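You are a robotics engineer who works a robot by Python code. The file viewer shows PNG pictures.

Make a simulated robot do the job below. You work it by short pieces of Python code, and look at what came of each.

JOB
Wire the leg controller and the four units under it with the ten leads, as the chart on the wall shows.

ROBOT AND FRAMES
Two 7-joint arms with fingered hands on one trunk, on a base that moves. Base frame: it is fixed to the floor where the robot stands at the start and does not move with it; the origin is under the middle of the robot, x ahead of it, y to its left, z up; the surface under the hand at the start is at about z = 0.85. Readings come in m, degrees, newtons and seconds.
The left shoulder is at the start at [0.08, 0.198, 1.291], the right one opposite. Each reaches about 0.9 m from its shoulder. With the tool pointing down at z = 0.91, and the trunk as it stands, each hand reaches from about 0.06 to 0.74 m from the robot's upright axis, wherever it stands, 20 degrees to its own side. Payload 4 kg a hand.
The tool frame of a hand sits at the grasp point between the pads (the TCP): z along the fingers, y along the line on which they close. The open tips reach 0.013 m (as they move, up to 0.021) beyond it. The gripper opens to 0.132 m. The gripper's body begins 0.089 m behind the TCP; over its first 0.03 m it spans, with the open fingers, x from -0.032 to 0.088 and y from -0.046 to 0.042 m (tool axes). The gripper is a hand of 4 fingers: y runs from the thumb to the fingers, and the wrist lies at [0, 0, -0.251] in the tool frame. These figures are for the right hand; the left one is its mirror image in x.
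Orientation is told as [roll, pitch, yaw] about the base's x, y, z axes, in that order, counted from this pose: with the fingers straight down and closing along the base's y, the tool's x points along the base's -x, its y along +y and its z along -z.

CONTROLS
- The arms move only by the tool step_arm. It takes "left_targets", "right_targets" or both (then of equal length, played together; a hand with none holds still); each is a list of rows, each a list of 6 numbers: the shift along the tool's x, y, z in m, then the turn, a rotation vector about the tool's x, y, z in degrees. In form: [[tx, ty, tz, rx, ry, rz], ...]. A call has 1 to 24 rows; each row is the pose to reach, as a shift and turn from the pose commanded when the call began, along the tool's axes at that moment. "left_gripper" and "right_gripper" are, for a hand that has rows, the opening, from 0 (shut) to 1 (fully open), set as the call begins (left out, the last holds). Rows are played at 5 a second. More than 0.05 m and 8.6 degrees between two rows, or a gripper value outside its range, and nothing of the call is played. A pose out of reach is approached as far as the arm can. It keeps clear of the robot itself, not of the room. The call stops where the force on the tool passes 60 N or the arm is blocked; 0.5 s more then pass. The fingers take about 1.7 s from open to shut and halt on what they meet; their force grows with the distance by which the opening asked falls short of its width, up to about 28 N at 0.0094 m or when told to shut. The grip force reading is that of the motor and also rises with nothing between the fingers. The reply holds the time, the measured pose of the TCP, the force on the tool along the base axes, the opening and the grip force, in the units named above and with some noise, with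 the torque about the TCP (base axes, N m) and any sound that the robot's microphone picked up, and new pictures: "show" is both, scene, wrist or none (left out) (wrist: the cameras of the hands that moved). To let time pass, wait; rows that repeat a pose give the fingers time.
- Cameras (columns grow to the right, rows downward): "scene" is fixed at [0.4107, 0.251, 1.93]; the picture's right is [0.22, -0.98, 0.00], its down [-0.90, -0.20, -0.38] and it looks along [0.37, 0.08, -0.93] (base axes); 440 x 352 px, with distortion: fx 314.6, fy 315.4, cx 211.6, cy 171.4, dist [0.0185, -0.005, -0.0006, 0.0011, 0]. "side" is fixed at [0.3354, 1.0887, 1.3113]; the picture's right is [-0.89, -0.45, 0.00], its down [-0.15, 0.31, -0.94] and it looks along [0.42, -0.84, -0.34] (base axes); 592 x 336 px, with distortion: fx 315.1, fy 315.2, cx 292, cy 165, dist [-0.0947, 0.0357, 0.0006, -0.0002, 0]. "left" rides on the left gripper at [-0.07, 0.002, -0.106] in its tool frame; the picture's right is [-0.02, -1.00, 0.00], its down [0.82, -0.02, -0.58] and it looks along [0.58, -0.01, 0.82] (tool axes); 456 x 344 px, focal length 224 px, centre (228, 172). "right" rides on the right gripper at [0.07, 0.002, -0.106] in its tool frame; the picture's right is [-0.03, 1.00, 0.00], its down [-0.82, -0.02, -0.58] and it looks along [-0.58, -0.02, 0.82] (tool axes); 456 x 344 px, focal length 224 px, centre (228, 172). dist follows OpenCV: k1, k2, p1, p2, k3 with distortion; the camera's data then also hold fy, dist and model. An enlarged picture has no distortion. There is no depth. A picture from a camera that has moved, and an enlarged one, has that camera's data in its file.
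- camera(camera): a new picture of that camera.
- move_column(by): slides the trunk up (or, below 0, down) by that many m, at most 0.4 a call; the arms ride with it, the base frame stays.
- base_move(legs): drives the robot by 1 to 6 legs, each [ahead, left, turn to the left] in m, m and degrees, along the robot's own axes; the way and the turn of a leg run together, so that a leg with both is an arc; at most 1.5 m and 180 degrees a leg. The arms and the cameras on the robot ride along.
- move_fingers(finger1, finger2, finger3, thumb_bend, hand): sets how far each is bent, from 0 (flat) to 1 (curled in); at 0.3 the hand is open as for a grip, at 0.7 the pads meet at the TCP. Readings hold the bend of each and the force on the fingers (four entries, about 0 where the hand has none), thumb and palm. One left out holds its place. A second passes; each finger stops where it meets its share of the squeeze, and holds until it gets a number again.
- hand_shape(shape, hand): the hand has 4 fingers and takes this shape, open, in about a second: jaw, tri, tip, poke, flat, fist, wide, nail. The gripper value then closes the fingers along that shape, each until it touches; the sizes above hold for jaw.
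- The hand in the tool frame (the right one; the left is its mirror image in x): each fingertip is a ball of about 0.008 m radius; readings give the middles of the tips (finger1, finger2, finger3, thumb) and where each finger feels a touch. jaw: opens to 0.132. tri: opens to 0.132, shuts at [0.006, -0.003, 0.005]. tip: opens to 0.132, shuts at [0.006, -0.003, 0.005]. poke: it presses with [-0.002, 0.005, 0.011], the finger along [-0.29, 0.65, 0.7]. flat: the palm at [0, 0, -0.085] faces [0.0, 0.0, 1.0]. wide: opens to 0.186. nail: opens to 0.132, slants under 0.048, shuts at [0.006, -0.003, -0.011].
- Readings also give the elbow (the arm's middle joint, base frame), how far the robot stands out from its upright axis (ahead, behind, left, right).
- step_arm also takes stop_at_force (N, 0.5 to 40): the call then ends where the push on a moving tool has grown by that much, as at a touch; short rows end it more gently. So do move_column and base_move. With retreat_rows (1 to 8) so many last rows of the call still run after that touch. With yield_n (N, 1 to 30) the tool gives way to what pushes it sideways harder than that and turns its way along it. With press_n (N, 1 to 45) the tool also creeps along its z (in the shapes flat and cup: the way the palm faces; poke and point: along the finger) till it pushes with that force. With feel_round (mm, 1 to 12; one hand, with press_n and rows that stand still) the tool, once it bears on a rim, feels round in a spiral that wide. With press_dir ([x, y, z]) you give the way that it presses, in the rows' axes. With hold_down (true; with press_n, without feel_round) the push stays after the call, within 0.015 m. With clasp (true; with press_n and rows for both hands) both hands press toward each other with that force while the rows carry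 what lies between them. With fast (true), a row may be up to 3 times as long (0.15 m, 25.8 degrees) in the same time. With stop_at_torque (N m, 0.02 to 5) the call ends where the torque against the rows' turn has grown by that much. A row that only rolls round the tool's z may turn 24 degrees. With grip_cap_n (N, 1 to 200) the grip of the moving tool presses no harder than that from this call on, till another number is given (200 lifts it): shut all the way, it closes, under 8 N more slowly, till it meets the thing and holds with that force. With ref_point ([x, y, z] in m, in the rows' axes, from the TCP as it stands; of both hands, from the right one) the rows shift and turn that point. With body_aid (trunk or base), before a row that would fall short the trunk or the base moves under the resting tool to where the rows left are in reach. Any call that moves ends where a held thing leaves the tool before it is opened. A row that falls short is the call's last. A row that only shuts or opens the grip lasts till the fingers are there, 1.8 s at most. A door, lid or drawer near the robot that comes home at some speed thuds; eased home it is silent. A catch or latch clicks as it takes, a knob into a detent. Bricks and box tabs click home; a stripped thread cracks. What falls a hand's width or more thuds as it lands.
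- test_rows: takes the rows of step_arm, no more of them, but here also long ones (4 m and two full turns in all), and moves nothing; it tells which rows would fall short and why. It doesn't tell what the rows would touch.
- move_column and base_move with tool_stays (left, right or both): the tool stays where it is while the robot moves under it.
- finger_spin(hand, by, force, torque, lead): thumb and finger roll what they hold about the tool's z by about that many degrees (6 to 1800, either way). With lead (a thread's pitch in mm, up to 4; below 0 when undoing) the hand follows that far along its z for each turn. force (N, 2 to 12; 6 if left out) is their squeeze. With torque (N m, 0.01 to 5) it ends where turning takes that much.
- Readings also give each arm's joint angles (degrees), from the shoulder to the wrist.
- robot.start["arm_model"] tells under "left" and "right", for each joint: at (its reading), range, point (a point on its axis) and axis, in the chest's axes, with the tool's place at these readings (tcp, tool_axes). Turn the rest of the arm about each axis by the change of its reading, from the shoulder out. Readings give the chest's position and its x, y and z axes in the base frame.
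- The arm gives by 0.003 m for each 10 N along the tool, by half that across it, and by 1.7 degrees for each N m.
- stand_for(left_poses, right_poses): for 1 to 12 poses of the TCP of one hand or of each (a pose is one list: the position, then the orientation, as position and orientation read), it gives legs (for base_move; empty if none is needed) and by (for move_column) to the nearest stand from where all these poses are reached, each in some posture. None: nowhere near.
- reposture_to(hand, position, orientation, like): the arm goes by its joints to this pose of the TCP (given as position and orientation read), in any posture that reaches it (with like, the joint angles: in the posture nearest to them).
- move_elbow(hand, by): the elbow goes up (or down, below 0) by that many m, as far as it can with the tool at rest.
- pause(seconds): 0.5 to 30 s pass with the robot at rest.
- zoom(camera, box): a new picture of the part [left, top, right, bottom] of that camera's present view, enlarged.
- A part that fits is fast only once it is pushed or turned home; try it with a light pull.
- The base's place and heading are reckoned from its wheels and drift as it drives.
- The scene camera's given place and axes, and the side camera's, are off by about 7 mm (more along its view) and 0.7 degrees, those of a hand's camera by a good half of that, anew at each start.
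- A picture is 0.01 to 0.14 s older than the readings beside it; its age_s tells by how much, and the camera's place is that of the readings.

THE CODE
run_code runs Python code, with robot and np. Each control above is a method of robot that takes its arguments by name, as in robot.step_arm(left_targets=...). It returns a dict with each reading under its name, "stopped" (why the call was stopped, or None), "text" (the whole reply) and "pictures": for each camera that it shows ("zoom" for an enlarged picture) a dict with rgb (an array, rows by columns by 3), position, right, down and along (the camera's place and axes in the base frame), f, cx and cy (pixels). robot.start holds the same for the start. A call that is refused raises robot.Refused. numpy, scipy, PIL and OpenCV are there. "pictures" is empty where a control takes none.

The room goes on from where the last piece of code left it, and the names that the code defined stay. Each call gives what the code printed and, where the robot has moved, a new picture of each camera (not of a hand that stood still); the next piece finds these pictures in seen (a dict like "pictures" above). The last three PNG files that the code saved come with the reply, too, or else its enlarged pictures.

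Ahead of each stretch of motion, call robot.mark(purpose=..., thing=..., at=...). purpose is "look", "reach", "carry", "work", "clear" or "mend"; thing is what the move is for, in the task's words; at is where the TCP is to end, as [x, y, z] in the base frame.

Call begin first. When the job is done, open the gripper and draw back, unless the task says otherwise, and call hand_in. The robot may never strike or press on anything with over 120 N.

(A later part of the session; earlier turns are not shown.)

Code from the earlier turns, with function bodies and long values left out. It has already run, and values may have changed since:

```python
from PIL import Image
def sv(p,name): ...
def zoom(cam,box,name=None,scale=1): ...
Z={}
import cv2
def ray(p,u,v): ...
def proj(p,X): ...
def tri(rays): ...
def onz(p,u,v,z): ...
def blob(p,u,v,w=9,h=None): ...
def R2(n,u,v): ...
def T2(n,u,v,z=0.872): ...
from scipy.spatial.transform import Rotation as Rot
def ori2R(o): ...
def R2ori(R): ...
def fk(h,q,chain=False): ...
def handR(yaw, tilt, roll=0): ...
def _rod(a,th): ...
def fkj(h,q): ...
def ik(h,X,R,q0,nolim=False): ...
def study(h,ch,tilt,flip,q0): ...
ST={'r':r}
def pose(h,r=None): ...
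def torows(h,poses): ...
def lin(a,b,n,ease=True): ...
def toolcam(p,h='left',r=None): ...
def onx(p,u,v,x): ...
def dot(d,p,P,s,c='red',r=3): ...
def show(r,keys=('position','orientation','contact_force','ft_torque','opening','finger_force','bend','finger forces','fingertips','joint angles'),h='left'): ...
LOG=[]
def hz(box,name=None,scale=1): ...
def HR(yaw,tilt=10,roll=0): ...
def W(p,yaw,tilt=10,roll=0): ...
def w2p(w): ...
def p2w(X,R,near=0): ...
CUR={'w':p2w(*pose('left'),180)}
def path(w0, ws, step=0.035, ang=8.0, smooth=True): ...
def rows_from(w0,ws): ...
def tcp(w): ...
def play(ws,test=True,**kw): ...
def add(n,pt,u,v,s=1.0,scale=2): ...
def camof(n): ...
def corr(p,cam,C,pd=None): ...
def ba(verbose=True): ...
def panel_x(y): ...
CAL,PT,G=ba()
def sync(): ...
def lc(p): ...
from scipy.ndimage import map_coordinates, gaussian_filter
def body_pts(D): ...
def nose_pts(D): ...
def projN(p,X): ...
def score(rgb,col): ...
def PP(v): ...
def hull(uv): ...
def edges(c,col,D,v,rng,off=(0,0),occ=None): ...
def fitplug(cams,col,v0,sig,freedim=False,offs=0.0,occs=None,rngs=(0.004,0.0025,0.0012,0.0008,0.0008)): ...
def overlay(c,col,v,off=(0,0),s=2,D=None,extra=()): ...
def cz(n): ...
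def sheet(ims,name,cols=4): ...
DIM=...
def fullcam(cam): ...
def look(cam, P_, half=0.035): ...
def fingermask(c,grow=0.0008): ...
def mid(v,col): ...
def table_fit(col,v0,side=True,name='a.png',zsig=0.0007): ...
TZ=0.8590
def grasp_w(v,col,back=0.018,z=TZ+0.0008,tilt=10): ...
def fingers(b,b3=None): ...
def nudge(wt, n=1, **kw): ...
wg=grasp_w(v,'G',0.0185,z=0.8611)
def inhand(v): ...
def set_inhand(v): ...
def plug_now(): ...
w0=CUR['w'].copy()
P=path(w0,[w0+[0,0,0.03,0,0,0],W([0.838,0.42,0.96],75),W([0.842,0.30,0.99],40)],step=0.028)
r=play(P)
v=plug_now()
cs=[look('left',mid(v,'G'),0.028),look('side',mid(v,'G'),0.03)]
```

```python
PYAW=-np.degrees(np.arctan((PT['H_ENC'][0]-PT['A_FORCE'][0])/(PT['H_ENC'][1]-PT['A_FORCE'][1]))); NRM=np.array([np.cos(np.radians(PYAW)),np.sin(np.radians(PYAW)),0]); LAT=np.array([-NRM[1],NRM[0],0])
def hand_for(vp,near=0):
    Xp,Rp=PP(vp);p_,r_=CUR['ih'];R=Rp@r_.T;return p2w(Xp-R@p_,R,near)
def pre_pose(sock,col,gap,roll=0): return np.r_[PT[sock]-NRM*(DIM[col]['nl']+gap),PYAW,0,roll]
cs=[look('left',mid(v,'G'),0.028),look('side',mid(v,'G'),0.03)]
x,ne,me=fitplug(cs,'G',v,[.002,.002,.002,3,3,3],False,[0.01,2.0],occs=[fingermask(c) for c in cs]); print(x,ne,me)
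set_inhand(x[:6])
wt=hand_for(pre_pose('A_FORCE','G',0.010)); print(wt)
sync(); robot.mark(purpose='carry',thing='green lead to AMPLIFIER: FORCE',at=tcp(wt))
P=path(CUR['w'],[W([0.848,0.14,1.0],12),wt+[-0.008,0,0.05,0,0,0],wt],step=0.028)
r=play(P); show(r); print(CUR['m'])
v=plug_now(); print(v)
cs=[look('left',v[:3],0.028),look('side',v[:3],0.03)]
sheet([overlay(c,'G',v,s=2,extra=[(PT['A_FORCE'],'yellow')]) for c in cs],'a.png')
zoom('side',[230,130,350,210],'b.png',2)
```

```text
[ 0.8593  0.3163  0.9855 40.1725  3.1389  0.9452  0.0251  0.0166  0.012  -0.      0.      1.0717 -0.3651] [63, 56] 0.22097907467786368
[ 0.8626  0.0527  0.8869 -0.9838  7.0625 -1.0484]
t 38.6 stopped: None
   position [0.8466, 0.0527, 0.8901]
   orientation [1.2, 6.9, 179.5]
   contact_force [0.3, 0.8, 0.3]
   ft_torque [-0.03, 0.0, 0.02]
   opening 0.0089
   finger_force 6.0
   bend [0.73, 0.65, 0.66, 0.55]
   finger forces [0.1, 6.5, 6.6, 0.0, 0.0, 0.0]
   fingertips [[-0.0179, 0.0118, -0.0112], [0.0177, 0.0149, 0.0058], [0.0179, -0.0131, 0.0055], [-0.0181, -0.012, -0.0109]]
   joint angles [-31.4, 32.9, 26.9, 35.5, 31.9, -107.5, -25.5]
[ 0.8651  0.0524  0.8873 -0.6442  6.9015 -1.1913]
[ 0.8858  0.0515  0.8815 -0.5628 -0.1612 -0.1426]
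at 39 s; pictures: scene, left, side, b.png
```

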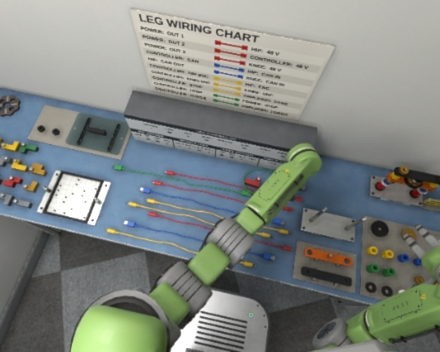

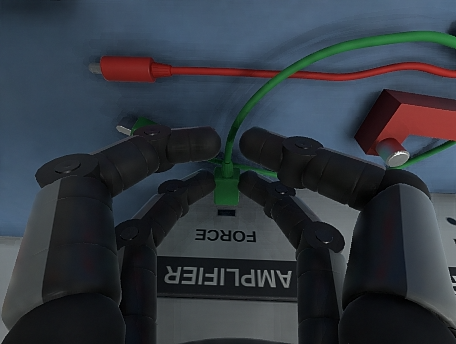

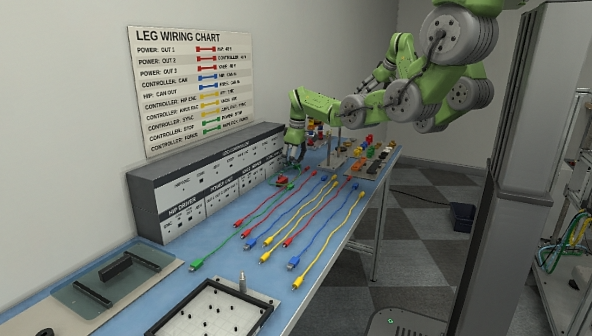

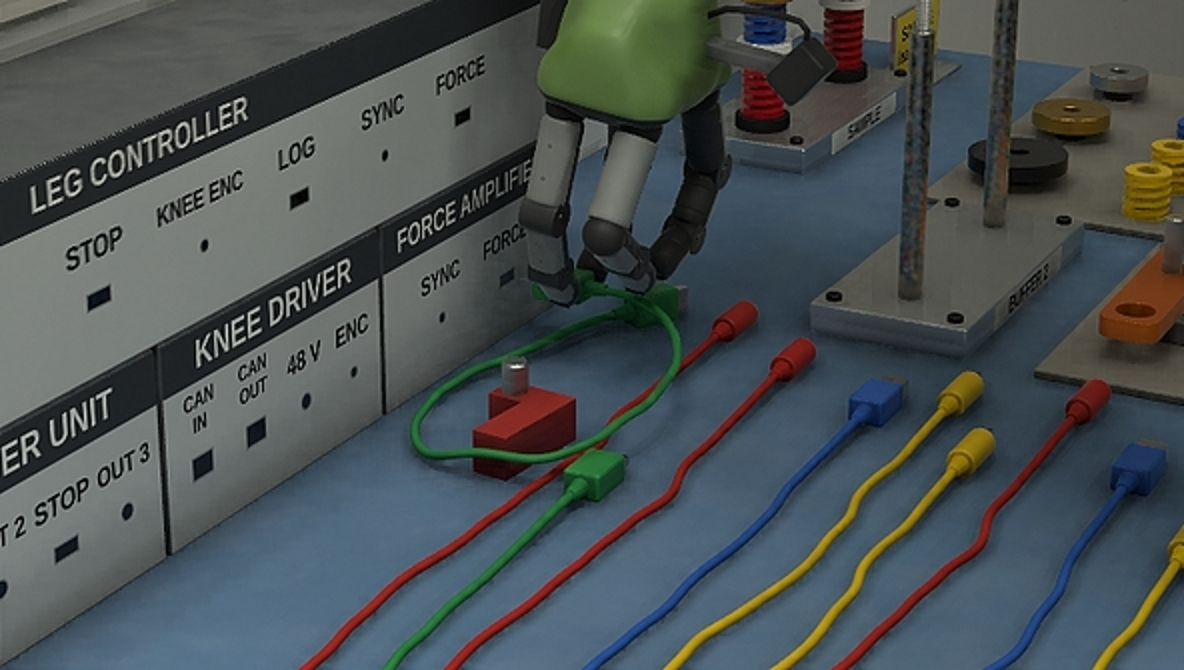

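```python
SOCK={'G':(0.0128,0.0053),'B':(0.0128,0.0093),'R':(0.0063,0.0063),'Y':(0.0045,0.0045)}
def sock_outline(P_,col):
    w,h=SOCK[col]
    if DIM[col]['box']: return np.array([P_+LAT*a*w/2+np.array([0,0,b*h/2]) for a,b in((-1,-1),(1,-1),(1,1),(-1,1))])
    return np.array([P_+LAT*np.cos(t)*w/2+np.array([0,0,np.sin(t)*h/2]) for t in np.linspace(0,2*np.pi,20,endpoint=False)])
def find_sock(c,P_,col,rng=0.004):
    # dark patch near the expected place; returns pixel centroid and area ratio
    g=gaussian_filter(c['rgb'].astype(float).mean(2),0.5);o=projN(c,sock_outline(P_,col));cen=projN(c,P_[None])[0]
    k=c['f']/((P_-c['position'])@c['along']);m=int(rng*k)+2
    x0,y0=np.maximum(o.min(0)-m,0).astype(int);x1,y1=(o.max(0)+m+1).astype(int)
    s=g[y0:y1,x0:x1];T=np.zeros(s.shape,np.uint8);cv2.fillPoly(T,[np.round((o-(x0,y0))*16).astype(np.int32)],1,shift=4)
    A0=cv2.contourArea(o.astype(np.float32));bg=np.percentile(s,75);lo=np.percentile(s,2)
    n,l,st,ce=cv2.connectedComponentsWithStats((s<lo+0.5*(bg-lo)).astype(np.uint8))
    if n<2: return None
    j=1+np.argmin([np.linalg.norm(ce[i]+(x0,y0)-cen)/k/0.003+abs(np.log(st[i,4]/A0))*2 for i in range(1,n)])
    mm=cv2.dilate((l==j).astype(np.uint8),np.ones((3,3)))>0
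    wt=np.clip(((bg-s)/(bg-lo)-0.25)/0.45,0,1)*mm;yy,xx=np.mgrid[:s.shape[0],:s.shape[1]]
    cc=np.array([x0+(wt*xx).sum()/wt.sum(),y0+(wt*yy).sum()/wt.sum()])
    mo=cv2.moments(o.astype(np.float32));cc+=cen-np.array([mo['m10'],mo['m01']])/mo['m00']
    return cc,wt.sum()/A0
def crop(im,c,P_,s,w=760,h=640):
    u,v=(projN(c,np.asarray(P_)[None])[0]+.5)*s;return im.crop((int(u-w/2),int(v-h/2),int(u+w/2),int(v+h/2)))
def align_view(sock,col,side=True,name='a.png',sig=(.002,.002,.002,3,3,3),verbose=True):
    v=plug_now();Ps=PT[sock];cen=(v[:3]+Ps)/2-NRM*0.006
    cs=[look('left',cen,0.026)]+([look('side',cen,0.03)] if side else [])
    fs=[find_sock(c,Ps,col) for c in cs]
    print('socket px off',[(f[0]-projN(c,Ps[None])[0]).round(1) for f,c in zip(fs,cs)],'area',[round(f[1],2) for f in fs])
    return v,cs,fs
v,cs,fs=align_view('A_FORCE','G')
x,ne,me=fitplug(cs,'G',v,[.002,.002,.002,3,3,3],False,[0.01,2.0],occs=[fingermask(c) for c in cs]); print(x,ne,me)
sheet([crop(overlay(c,'G',x[:6],x[9+2*i:11+2*i],s=[2,4][i],extra=[(PT['A_FORCE'],'yellow')]),c,v[:3],[2,4][i]) for i,c in enumerate(cs)],'a.png')
```

```text
socket px off [array([-2.3,  4.4]), array([0.2, 0.1])] area [np.float64(1.13), np.float64(1.22)]
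[ 0.8862  0.0507  0.8823 -0.2862 -0.1631  0.7042  0.0251  0.0166  0.012   0.      0.      1.6748  0.1906] [55, 27] 0.25341401618828363
at 39 s; pictures: a.png
```

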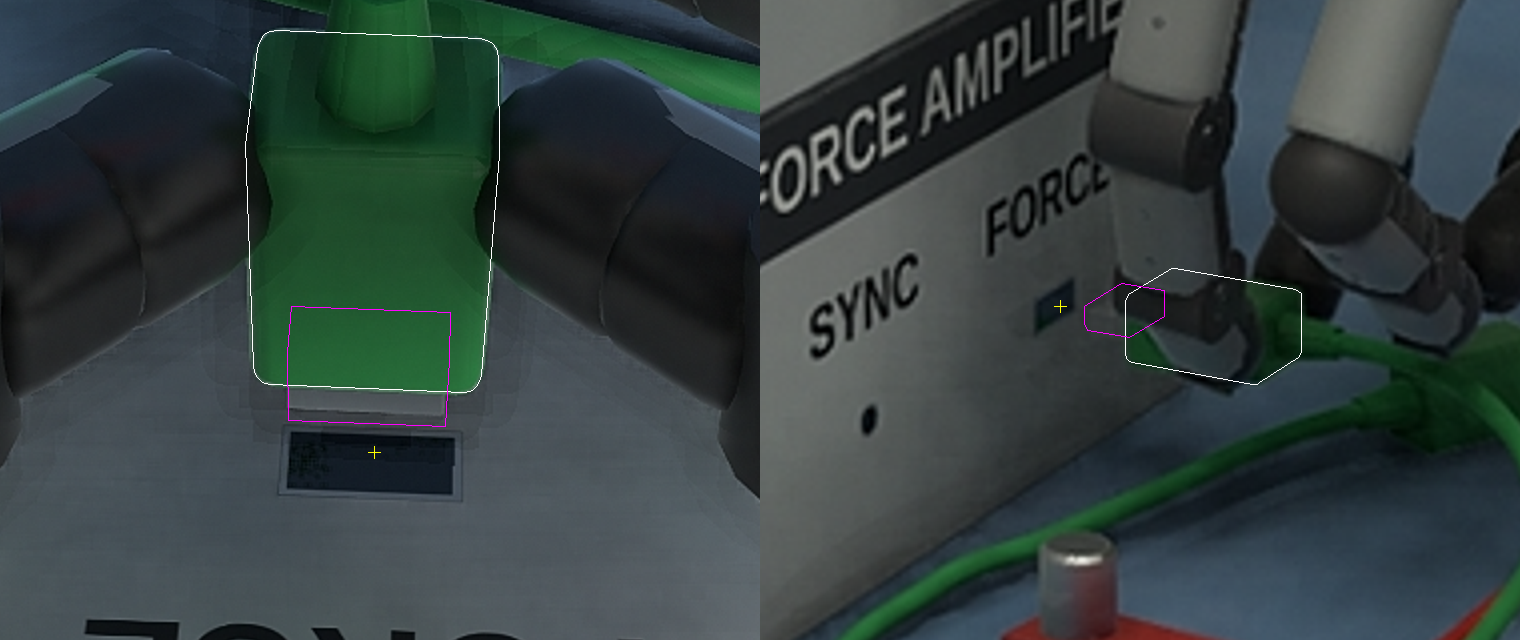

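```python
DIM['G']['nl']=0.0083
def on_panel(c,uv,P0):
    o,d=ray(c,*uv);return o+d*((P0-o)@NRM)/(d@NRM)
def tip_of(v,col): X,R=PP(v);return X+R[:,0]*DIM[col]['nl']
def align(sock,col,side=True,name='a.png',sig=(.002,.002,.002,3,3,3),store=True):
    v=plug_now();Ps=PT[sock];cen=(v[:3]+Ps)/2-NRM*0.004
    cs=[look('left',cen,0.026)]+([look('side',cen,0.03)] if side else [])
    f=find_sock(cs[0],Ps,col);S=on_panel(cs[0],f[0],Ps) if f else Ps
    x,ne,me=fitplug(cs,col,v,sig,False,[0.01,2.0][:len(cs)],occs=[fingermask(c) for c in cs])
    if store: set_inhand(x[:6])
    e=tip_of(x[:6],col)-S
    print('socket seen-minus-map mm',((S-Ps)*1e3).round(1),'area',f and round(f[1],2),'| plug',x[:6],'moved in hand',((x[:3]-v[:3])*1e3).round(1),(x[3:6]-v[3:]).round(1),ne,round(me,2))
    print('tip from socket mm: along %.1f lateral %.1f up %.1f'%(e@NRM*1e3,e@LAT*1e3,e[2]*1e3))
    sheet([crop(overlay(c,col,x[:6],x[9+2*i:11+2*i],s=[2,4][i],extra=[(S,'yellow')]),c,v[:3],[2,4][i],640,560) for i,c in enumerate(cs)],name)
    return x[:6],S
v,S=align('A_FORCE','G')
wt=hand_for(np.r_[S-NRM*(DIM['G']['nl']+0.002),PYAW,0,0]); print(wt,p2w(*pose('left')))
robot.mark(purpose='work',thing='green lead into AMPLIFIER: FORCE',at=tcp(wt))
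r=nudge(wt,2,stop_at_force=4); show(r,('contact_force','finger forces')); print(CUR['m'])
v,S2=align('A_FORCE','G')
```

```text
socket seen-minus-map mm [-0.  -0.4  0.9] area 1.13 | plug [ 0.8861  0.0507  0.8825 -0.3085 -0.4195  0.7785] moved in hand [ 0.2 -0.7  1. ] [ 0.3 -0.3  0.9] [56, 27] 0.27
tip from socket mm: along -8.0 lateral -0.4 up 0.3
[ 0.871   0.0531  0.8867 -1.2436  7.3257 -1.9673] [ 0.8651  0.0524  0.8873 -0.6442  6.9015 -1.1913]
t 40.0 stopped: None
   contact_force [0.1, 0.9, 0.2]
   finger forces [0.0, 6.5, 6.5, 0.0, 0.0, 0.0]
[ 0.8675  0.0516  0.8871 -1.6547  7.7042 -1.8829]
socket seen-minus-map mm [0.  0.2 0.4] area 0.97 | plug [ 0.8898  0.0504  0.8817 -1.4207  0.3532 -0.2541] moved in hand [ 1.3  0.9 -0.9] [-0.1 -0.  -0.3] [63, 27] 0.23
tip from socket mm: along -4.2 lateral -1.4 up 0.1
at 40 s; pictures: scene, left, side, a.png
```

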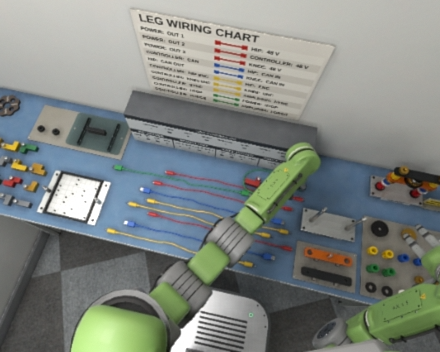

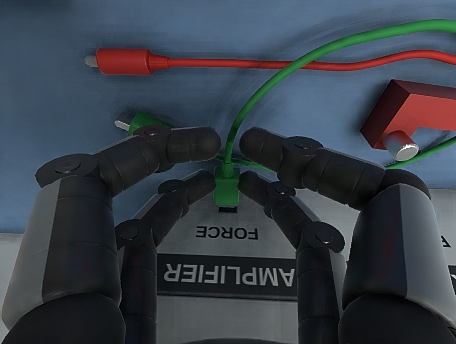

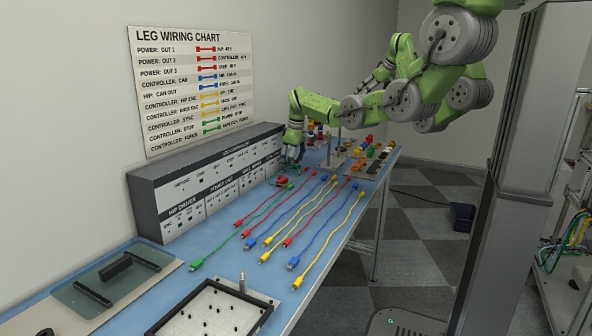

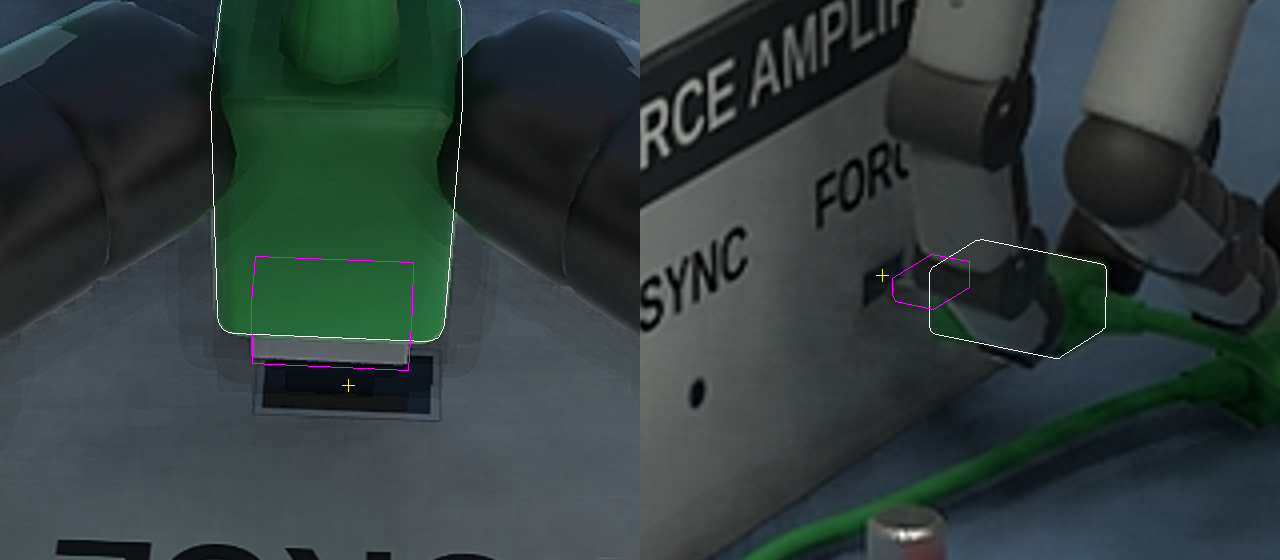

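```python
for i in range(3):
    p=robot.camera(camera='left')['pictures']['left']; print(p['position'],p['along'],p['age_s'])
print(seen['left']['position'],seen['left']['along'])
X,R=pose('left'); print(X+R@np.array([-0.07,0.002,-0.106]), R@np.array([0.5774,-0.014,0.8163]))
for n in ('h1','h3','h6','h7'):
    p=Z[n];print(n,p['R'].T@(p['position']-p['X']),p['R'].T@p['along'],p['R'].T@p['right'])
for w,m,t in LOG: print(t,((m-w)[:3]*1e3).round(1),(m-w)[3:].round(2))
rr=ST['r'];ch=np.array(rr['chest position']);A=np.array(rr['chest axes']).T;x_,R_=fk('left',rr['left_joint angles']);print(ch+A@x_,X)
```

```text
[0.7664 0.0561 0.9865] [ 0.6798 -0.0303 -0.7327] 0.037
[0.7664 0.0561 0.9865] [ 0.6798 -0.0303 -0.7327] 0.037
[0.7664 0.0561 0.9865] [ 0.6798 -0.0303 -0.7327] 0.037
[0.7664 0.0561 0.9865] [ 0.6798 -0.0303 -0.7327]
[0.7655 0.0558 0.9853] [ 0.681  -0.0297 -0.7316]
h1 [-0.0695  0.0012 -0.107 ] [ 0.5792 -0.0124  0.8151] [-0.0249 -0.9997  0.0024]
h3 [-0.0702  0.0021 -0.1078] [ 0.5786 -0.0134  0.8155] [-0.0263 -0.9997  0.0022]
h6 [-0.0708  0.0018 -0.1072] [ 0.5774 -0.0149  0.8163] [-0.0253 -0.9997 -0.0004]
h7 [-0.0708  0.0018 -0.1072] [ 0.5774 -0.0149  0.8163] [-0.0253 -0.9997 -0.0004]
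12.6 [-1.5 -1.6 -1.3] [ 0.11  0.15 -0.13]
15.3 [-1.3 -0.8 -0.5] [-0.15 -0.2   0.3 ]
18.1 [ 0.8 -1.6 -2.1] [-0.2 -0.4  0. ]
20.0 [0.2 0.7 2.6] [0.35 0.1  0.19]
21.8 [-1.   0.2  2.6] [-0.02  0.3  -0.1 ]
25.2 [-1.   0.3 -0.6] [0.12 0.3  0.1 ]
29.9 [-1.6  0.9  1. ] [0.03 0.1  0.2 ]
31.1 [0.1 0.1 0.4] [-0.12 -0.1   0.  ]
35.4 [0.7 3.2 0.2] [ 0.08  0.2  -0.1 ]
38.6 [ 2.5 -0.3  0.4] [ 0.34 -0.16 -0.14]
40.0 [-3.5 -1.5  0.3] [-0.41  0.38  0.08]
[0.8471 0.0505 0.8906] [0.849  0.0522 0.8896]
at 40 s; pictures: none, as the robot has not moved
```

```python
MP=np.array([-0.0700,0.0015,-0.1068]); MA=Rot.from_matrix(np.array([[-0.0253,-0.9997,0.0005],[0.8160,-0.0211,-0.5777],[0.5776,-0.0140,0.8162]]).T).as_matrix()
pose_read=pose
def pose(h,r=None):
    if h!='left' or r is not None: return pose_read(h,r)
    p=robot.camera(camera='left')['pictures']['left']
    R=Rot.from_matrix(np.c_[p['right'],p['down'],p['along']]).as_matrix()@MA.T
    return p['position']-R@MP,R
set_inhand(v)
def shift(along=0,lat=0,up=0): return np.r_[NRM*along+LAT*lat+np.array([0,0,up]),0,0,0]
m=sync(); print(m)
r=play([m+shift(0.001,0.0014),m+shift(0.004,0.0014),m+shift(0.007,0.0014)],test=False,stop_at_force=5); show(r,('contact_force','ft_torque','finger forces')); print(CUR['m'])
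v,S2=align('A_FORCE','G')
```

```text
[ 0.8683  0.0513  0.8873 -1.6467  7.5993 -1.9438]
t 40.9 stopped: None
   contact_force [-2.3, 0.6, -0.3]
   ft_torque [0.0, 0.03, 0.02]
   finger forces [0.0, 6.4, 6.9, 0.1, 0.1, 0.0]
[ 0.8739  0.0511  0.8872 -1.5271  7.4984 -1.8961]
socket seen-minus-map mm [0.  0.2 1.8] area 0.23 | plug [ 0.895   0.0504  0.8813 -0.808  -0.6066  0.1571] moved in hand [-0.4  0.2 -0.3] [ 0.5 -0.9  0.4] [66, 29] 0.21
tip from socket mm: along 0.9 lateral -1.2 up -1.8
at 41 s; pictures: scene, left, side, a.png
```

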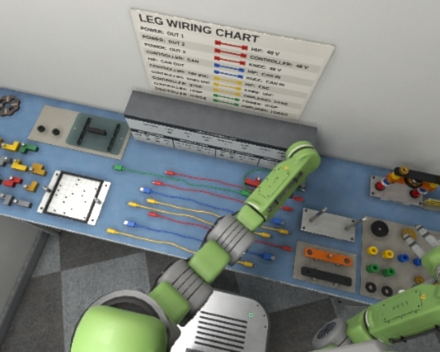

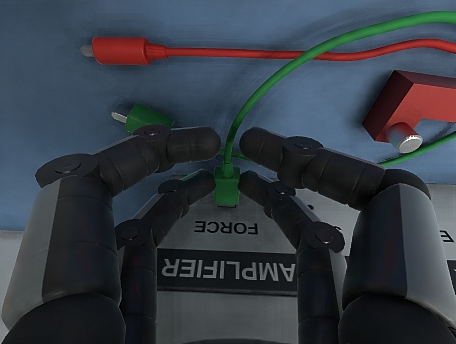

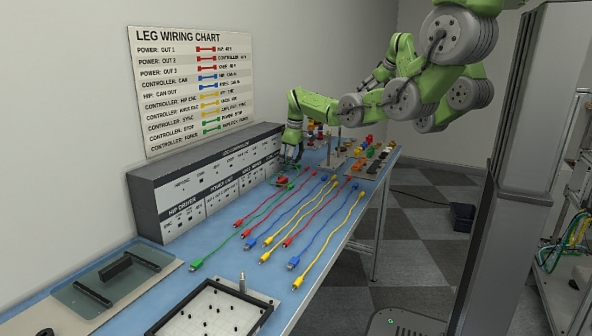

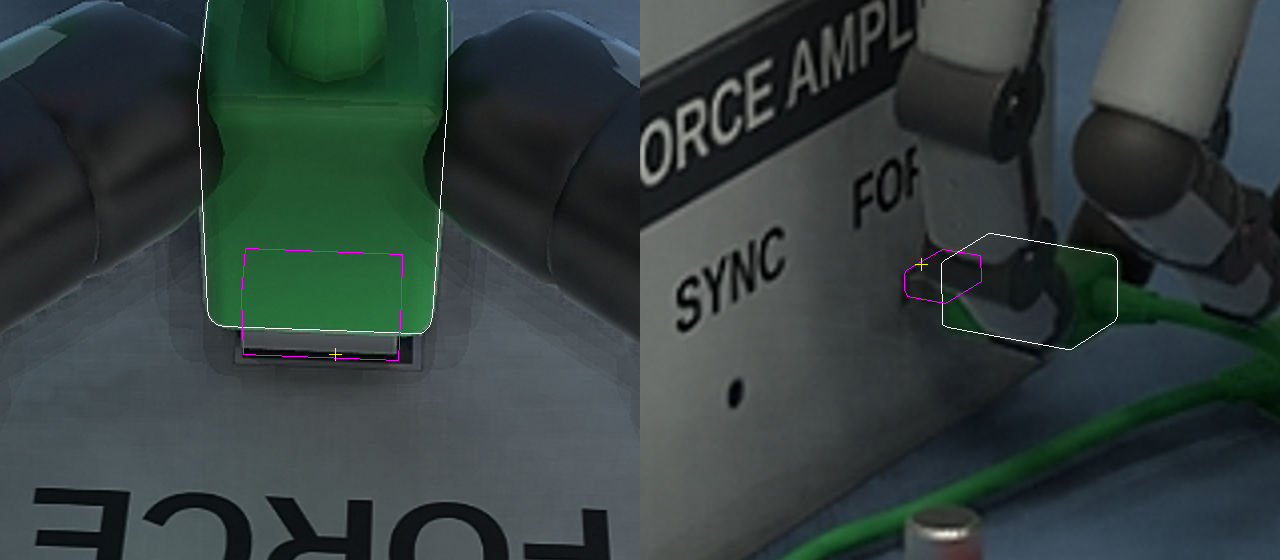

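```python
m=CUR['w'].copy()
r=play([m+shift(0.002,0.0003),m+shift(0.004,0.0003),m+shift(0.006,0.0003),m+shift(0.008,0.0003),m+shift(0.010,0.0003)],test=False,stop_at_force=9); show(r,('contact_force','ft_torque','finger forces')); print(CUR['m'])
def inview(sock,col,side=True,name='a.png'):
    v=plug_now();cs=[look('left',v[:3],0.026)]+([look('side',v[:3],0.03)] if side else [])
    x,ne,me=fitplug(cs,col,v,[.003,.002,.002,3,4,3],False,[0.01,2.0][:len(cs)],occs=[fingermask(c) for c in cs])
    e=x[:3]-PT[sock];print('front face from socket mm: along %.1f lateral %.1f up %.1f'%(e@NRM*1e3,e@LAT*1e3,e[2]*1e3),x[3:6].round(1),'slip',((x[:3]-v[:3])*1e3).round(1),(x[3:6]-v[3:]).round(1),ne,round(me,2))
    sheet([crop(overlay(c,col,x[:6],x[9+2*i:11+2*i],s=[2,4][i]),c,v[:3],[2,4][i],640,560) for i,c in enumerate(cs)],name)
    return x[:6]
v=inview('A_FORCE','G')
```

```text
t 42.3 stopped: None
   contact_force [-4.0, 0.4, -0.4]
   ft_torque [0.0, 0.01, -0.03]
   finger forces [0.1, 5.1, 5.0, 0.0, 0.0, 0.0]
[ 0.8827  0.0519  0.8855 -1.6277  7.6065 -1.8458]
front face from socket mm: along -4.6 lateral 0.1 up 0.6 [-1.2 -1.2  0.3] slip [-6.1  0.2  2.2] [-0.3 -0.7  0.1] [43, 28] 0.21
at 42 s; pictures: scene, left, side, a.png
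```

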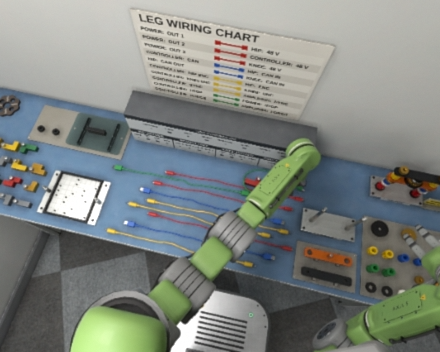

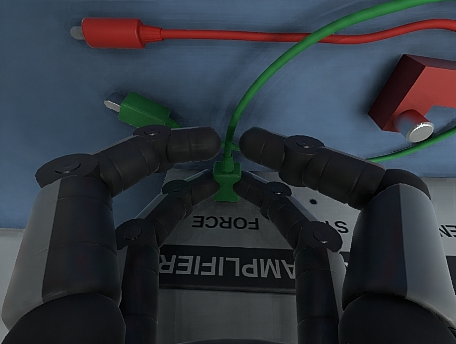

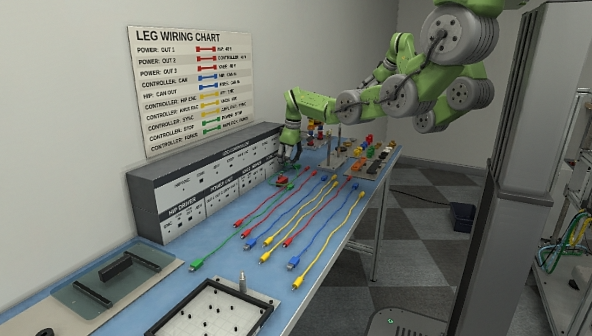

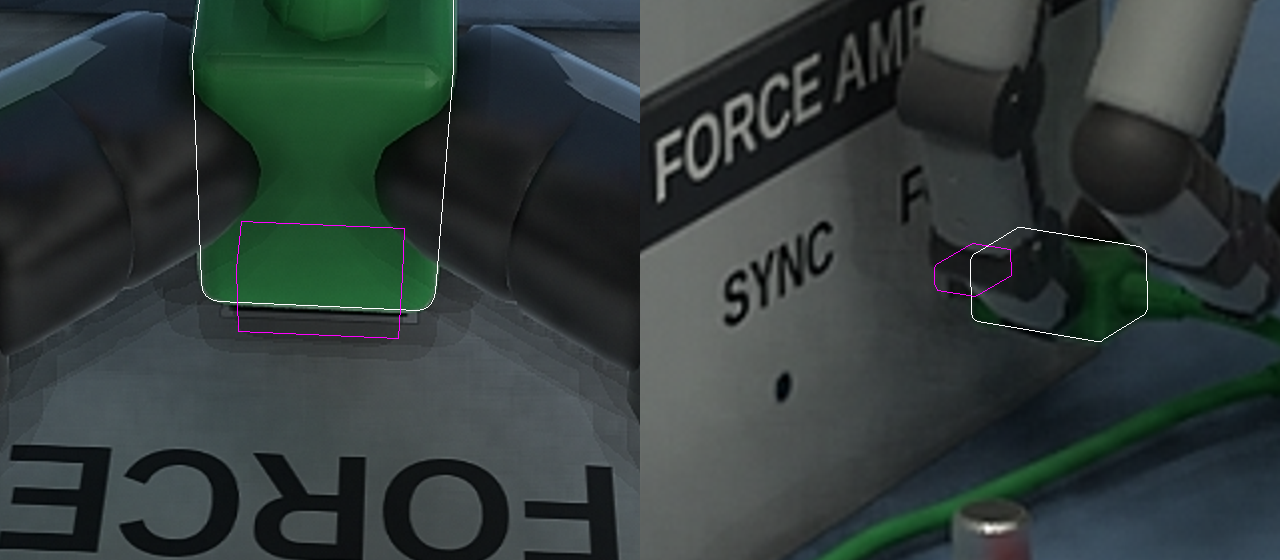

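```python
print(ST['r']['text'])
c=look('left',v[:3]-NRM*0.012,0.04); Image.fromarray(c['rgb']).resize((912,688),Image.BICUBIC).save('a.png')
print(proj(corr(seen['scene'],'scene',CAL),v[:3]))
```

```text
clock: 42.3
left_position: [0.8644, 0.053, 0.8886]
left_orientation: [1.9, 7.6, 178.6]
left_contact_force: [-4.0, 0.4, -0.4]
left_ft_torque: [0.0, 0.01, -0.03]
left_opening: 0.0088
left_finger_force: 5.0
left_shape: fingers
left_bend: [0.73, 0.67, 0.69, 0.55]
left_finger forces: [0.1, 5.1, 5.0, 0.0, 0.0, 0.0]
left_fingertips: [[-0.0179, 0.0118, -0.0112], [0.0184, 0.0115, 0.0054], [0.0182, -0.0094, 0.0045], [-0.0181, -0.012, -0.0109]]
left_touch: [-, [0.0182, 0.0088, 0.0064], [0.0181, -0.0077, 0.0054], -]
left_joint angles: [-30.1, 38.2, 22.1, 32.5, 30.2, -102.7, -29.8]
left_elbow: [0.5651, 0.2172, 1.1591]
right_position: [0.6335, -0.2928, 1.1285]
right_orientation: [0.4, -35.1, -39.6]
right_contact_force: [-0.3, -0.3, 0.4]
right_ft_torque: [0.0, -0.03, -0.03]
right_opening: 0.1319
right_finger_force: 0.0
right_shape: jaw
right_bend: [0.3, 0.3, 0.3, 0.3]
right_finger forces: [0.0, 0.1, 0.0, 0.1, 0.0, 0.1]
right_fingertips: [[0.0175, 0.0742, 0.0049], [-0.0178, 0.0743, 0.005], [-0.0172, -0.0743, 0.0049], [0.0188, -0.0741, 0.0044]]
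right_joint angles: [40.2, -28.1, 67.5, 110.6, 115.6, 153.6, 25.3]
right_elbow: [0.3795, -0.0826, 1.0909]
left joints allow a turn about the tool's z of: [140.0, -200.0]
trunk travel left (down, up): [-0.756, 0.084]
robot x, y, heading: [0.2515, 0.1492, 0.4]
stands out: [0.639, 0.275, 0.289, 0.527]
chest position: [0.2551, 0.1483, 1.3437]
chest axes: [[1.0, 0.0092, -0.0008], [-0.0092, 1.0, 0.0011], [0.0008, -0.0011, 1.0]]
[287.8313 170.2942]
at 42 s; pictures: a.png
```

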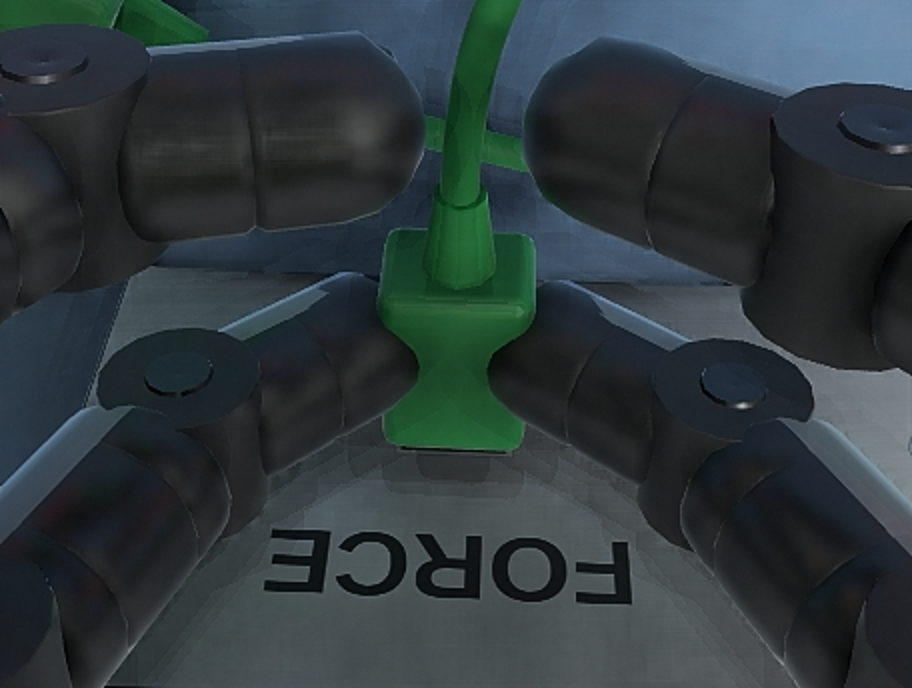

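```python
robot.mark(purpose='work',thing='green lead: press home in AMPLIFIER: FORCE',at=[0.865,0.052,0.885])
r=fingers(0.635); show(r,('contact_force','finger forces','fingertips'))
m=sync()
v1=inview('A_FORCE','G',name='b.png') if False else None
r=play([m+shift(-0.009,0,-0.001),m+shift(-0.019,-0.0005,-0.003)],test=False); print(CUR['m'])
r=fingers(0.69); show(r,('contact_force','finger forces','fingertips'))
def seat(sock,col,v0=None,side=True,name='a.png',depth=0.003):
    v=np.r_[PT[sock]-NRM*depth,PYAW,0,0] if v0 is None else v0
    cs=[look('left',v[:3]-NRM*0.01,0.03)]+([look('side',v[:3]-NRM*0.01,0.03)] if side else [])
    x,ne,me=fitplug(cs,col,v,[.004,.002,.001,3,4,3],False,[0.01,1.5][:len(cs)],occs=[fingermask(c) for c in cs])
    e=x[:3]-PT[sock];print('front face from socket mm: along %.1f lateral %.1f up %.1f'%(e@NRM*1e3,e@LAT*1e3,e[2]*1e3),x[3:6].round(1),ne,round(me,2))
    sheet([crop(overlay(c,col,x[:6],x[9+2*i:11+2*i],s=[2,4][i]),c,v[:3]-NRM*0.01,[2,4][i],640,560) for i,c in enumerate(cs)],name)
    return x[:6]
v=seat('A_FORCE','G',v)
```

```text
t 43.3 stopped: None
   contact_force [-0.9, -0.1, 0.8]
   finger forces [0.0, 0.0, 0.0, 0.0, 0.0, 0.1]
   fingertips [[-0.0179, 0.0118, -0.0112], [0.0175, 0.0206, 0.0046], [0.0188, -0.0199, 0.005], [-0.0181, -0.012, -0.0109]]
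[ 0.8662  0.0515  0.8832 -1.6591  7.5862 -2.0536]
t 45.5 stopped: None
   contact_force [-1.7, 0.5, 0.8]
   finger forces [0.0, 3.2, 3.2, 0.0, 0.1, 0.0]
   fingertips [[-0.0179, 0.0118, -0.0112], [0.0181, 0.0101, 0.005], [0.0183, -0.0087, 0.0046], [-0.0181, -0.012, -0.0109]]
front face from socket mm: along -2.3 lateral -0.1 up 0.8 [-1.1 -1.6  0.2] [60, 54] 0.11
at 45 s; pictures: scene, left, side, a.png
```

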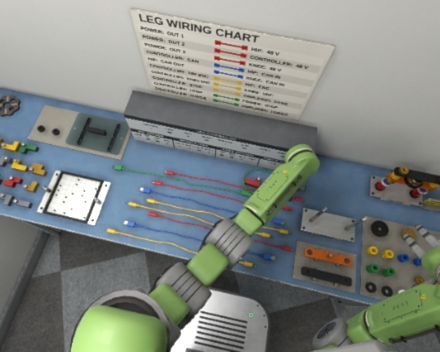

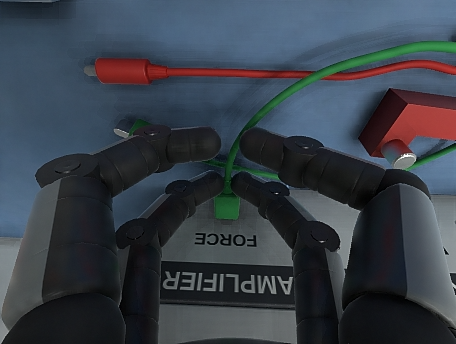

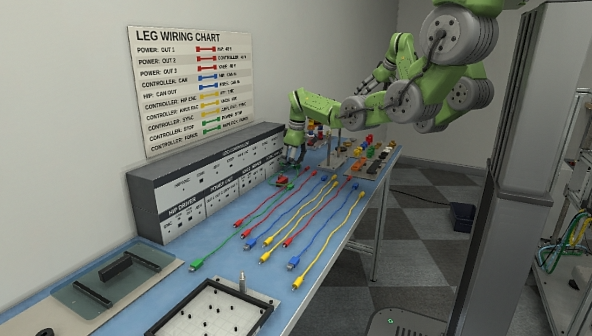

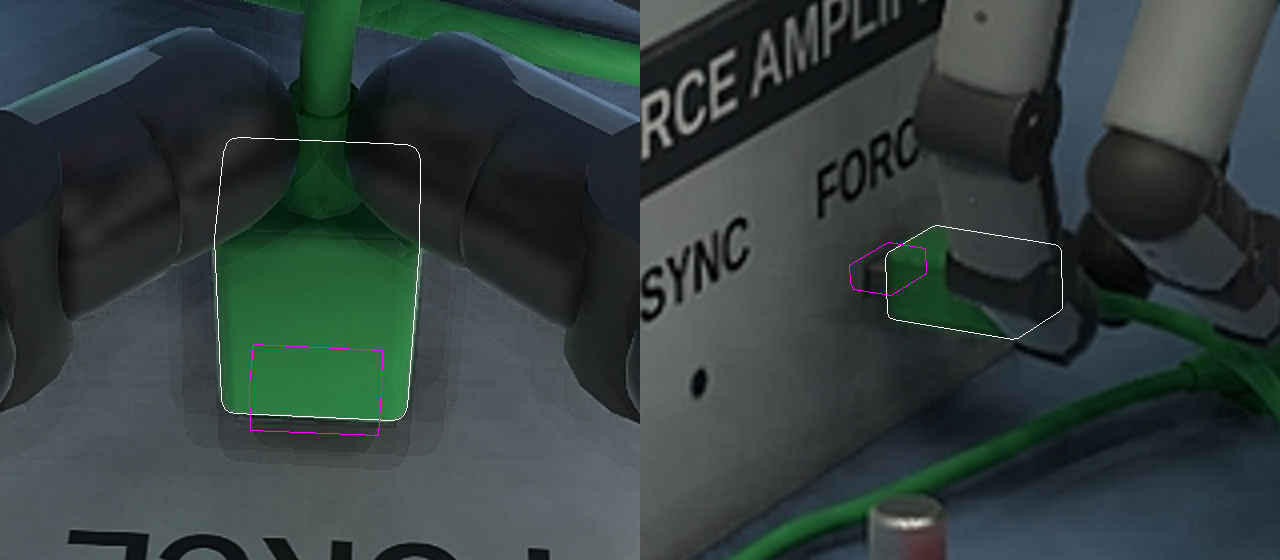

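```python
m=CUR['w'].copy()
for k in range(4):
    r=play([m+shift(0.0015+0.003*k),m+shift(0.003+0.003*k)],test=False,stop_at_force=12); show(r,('contact_force','finger forces','fingertips')); print(CUR['m'],pose('left')[0])
    if r['stopped'] or r['left_contact_force'][0]<-14: break
v=seat('A_FORCE','G',v)
```

```text
t 46.4 stopped: None
   contact_force [-10.3, 0.1, -0.2]
   finger forces [0.0, 4.1, 5.6, 0.0, 0.0, 0.0]
   fingertips [[-0.0179, 0.0118, -0.0112], [0.0178, 0.0107, 0.0055], [0.0182, -0.009, 0.0058], [-0.0181, -0.012, -0.0109]]
[ 0.866   0.0509  0.8824 -1.6388  7.3737 -1.9282] [0.8475 0.0516 0.8851]
t 47.2 stopped: None
   contact_force [-12.6, 1.3, -0.9]
   finger forces [0.0, 4.6, 7.7, 0.1, 0.0, 0.1]
   fingertips [[-0.0179, 0.0118, -0.0112], [0.0177, 0.0112, 0.0054], [0.0182, -0.0093, 0.0056], [-0.0181, -0.012, -0.0109]]
[ 0.8672  0.051   0.8822 -1.6631  7.2595 -1.8176] [0.8488 0.0516 0.8849]
t 47.9 stopped: None
   contact_force [-12.8, 1.7, 1.2]
   finger forces [0.0, 5.0, 8.5, 0.0, 0.1, 0.0]
   fingertips [[-0.0179, 0.0118, -0.0112], [0.0177, 0.0112, 0.0054], [0.0182, -0.0093, 0.0056], [-0.0181, -0.012, -0.0109]]
  >> heard: snap
[ 0.8709  0.0527  0.8824 -1.5908  7.3672 -1.7178] [0.8524 0.0533 0.8851]
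t 48.8 stopped: None
   contact_force [-15.8, -0.1, 1.2]
   finger forces [0.1, 7.7, 8.4, 0.1, 0.1, 0.1]
   fingertips [[-0.0179, 0.0118, -0.0112], [0.0181, 0.0086, 0.0059], [0.018, -0.0105, 0.0049], [-0.0181, -0.012, -0.0109]]
[ 0.8708  0.0503  0.8832 -1.6919  7.3324 -1.9472] [0.8524 0.051  0.8858]
front face from socket mm: along 0.4 lateral -0.2 up 0.6 [-0.8  0.   0.5] [62, 44] 0.12
at 49 s; pictures: scene, left, side, a.png
```

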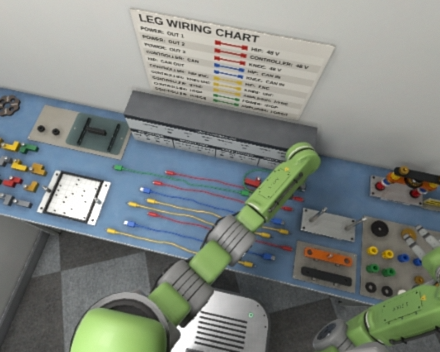

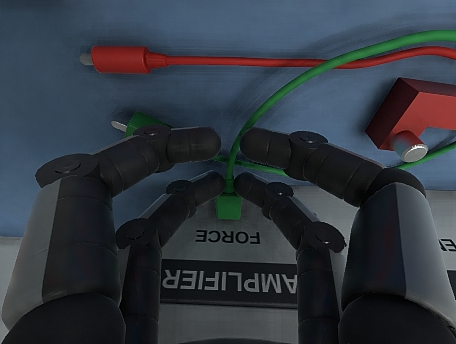

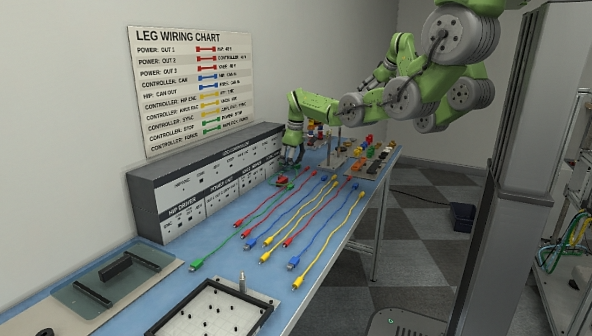

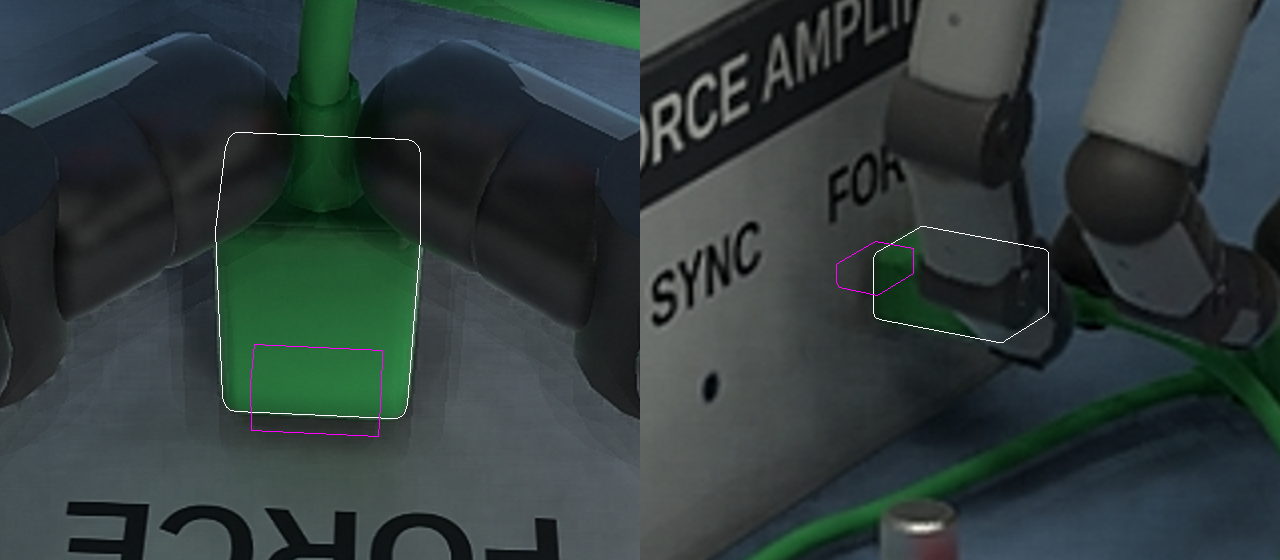

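```python
m=CUR['w'].copy()
robot.mark(purpose='work',thing='green lead: light pull at AMPLIFIER: FORCE',at=tcp(m+shift(-0.013)))
r=play([m+shift(-0.006),m+shift(-0.010),m+shift(-0.013)],test=False); show(r,('contact_force','finger forces')); print(CUR['m'])
v=seat('A_FORCE','G',v,name='b.png')
robot.mark(purpose='clear',thing='green lead',at=[0.83,0.05,0.93])
fingers(0.63); m=sync()
w1=W([0.845,0.05,0.93],-1,10)
r=play(path(m,[m+[-0.003,0,0.025,0,0,0],w1],step=0.025)); 
hz([60,40,300,220],'a.png',2)
zoom('side',[250,145,349,201],'c.png',2)
```

```text
STOPPED stopped in row 3 (left hand): the held thing left the tool; the commanded pose is now the measured one
t 50.1 stopped: stopped in row 3 (left hand): the held thing left the tool; the commanded pose is now the measured one
   contact_force [0.1, -0.3, 0.3]
   finger forces [0.1, 0.5, 0.0, 0.0, 0.1, 0.1]
  >> stopped in row 3 (left hand): the held thing left the tool; the commanded pose is now the measured one
[ 0.8633  0.0507  0.8829 -1.5933  7.4923 -1.924 ]
front face from socket mm: along -1.0 lateral -0.9 up -0.5 [-0.7 -0.   0.7] [70, 64] 0.11
at 52 s; pictures: scene, left, side, b.png, a.png, c.png
```

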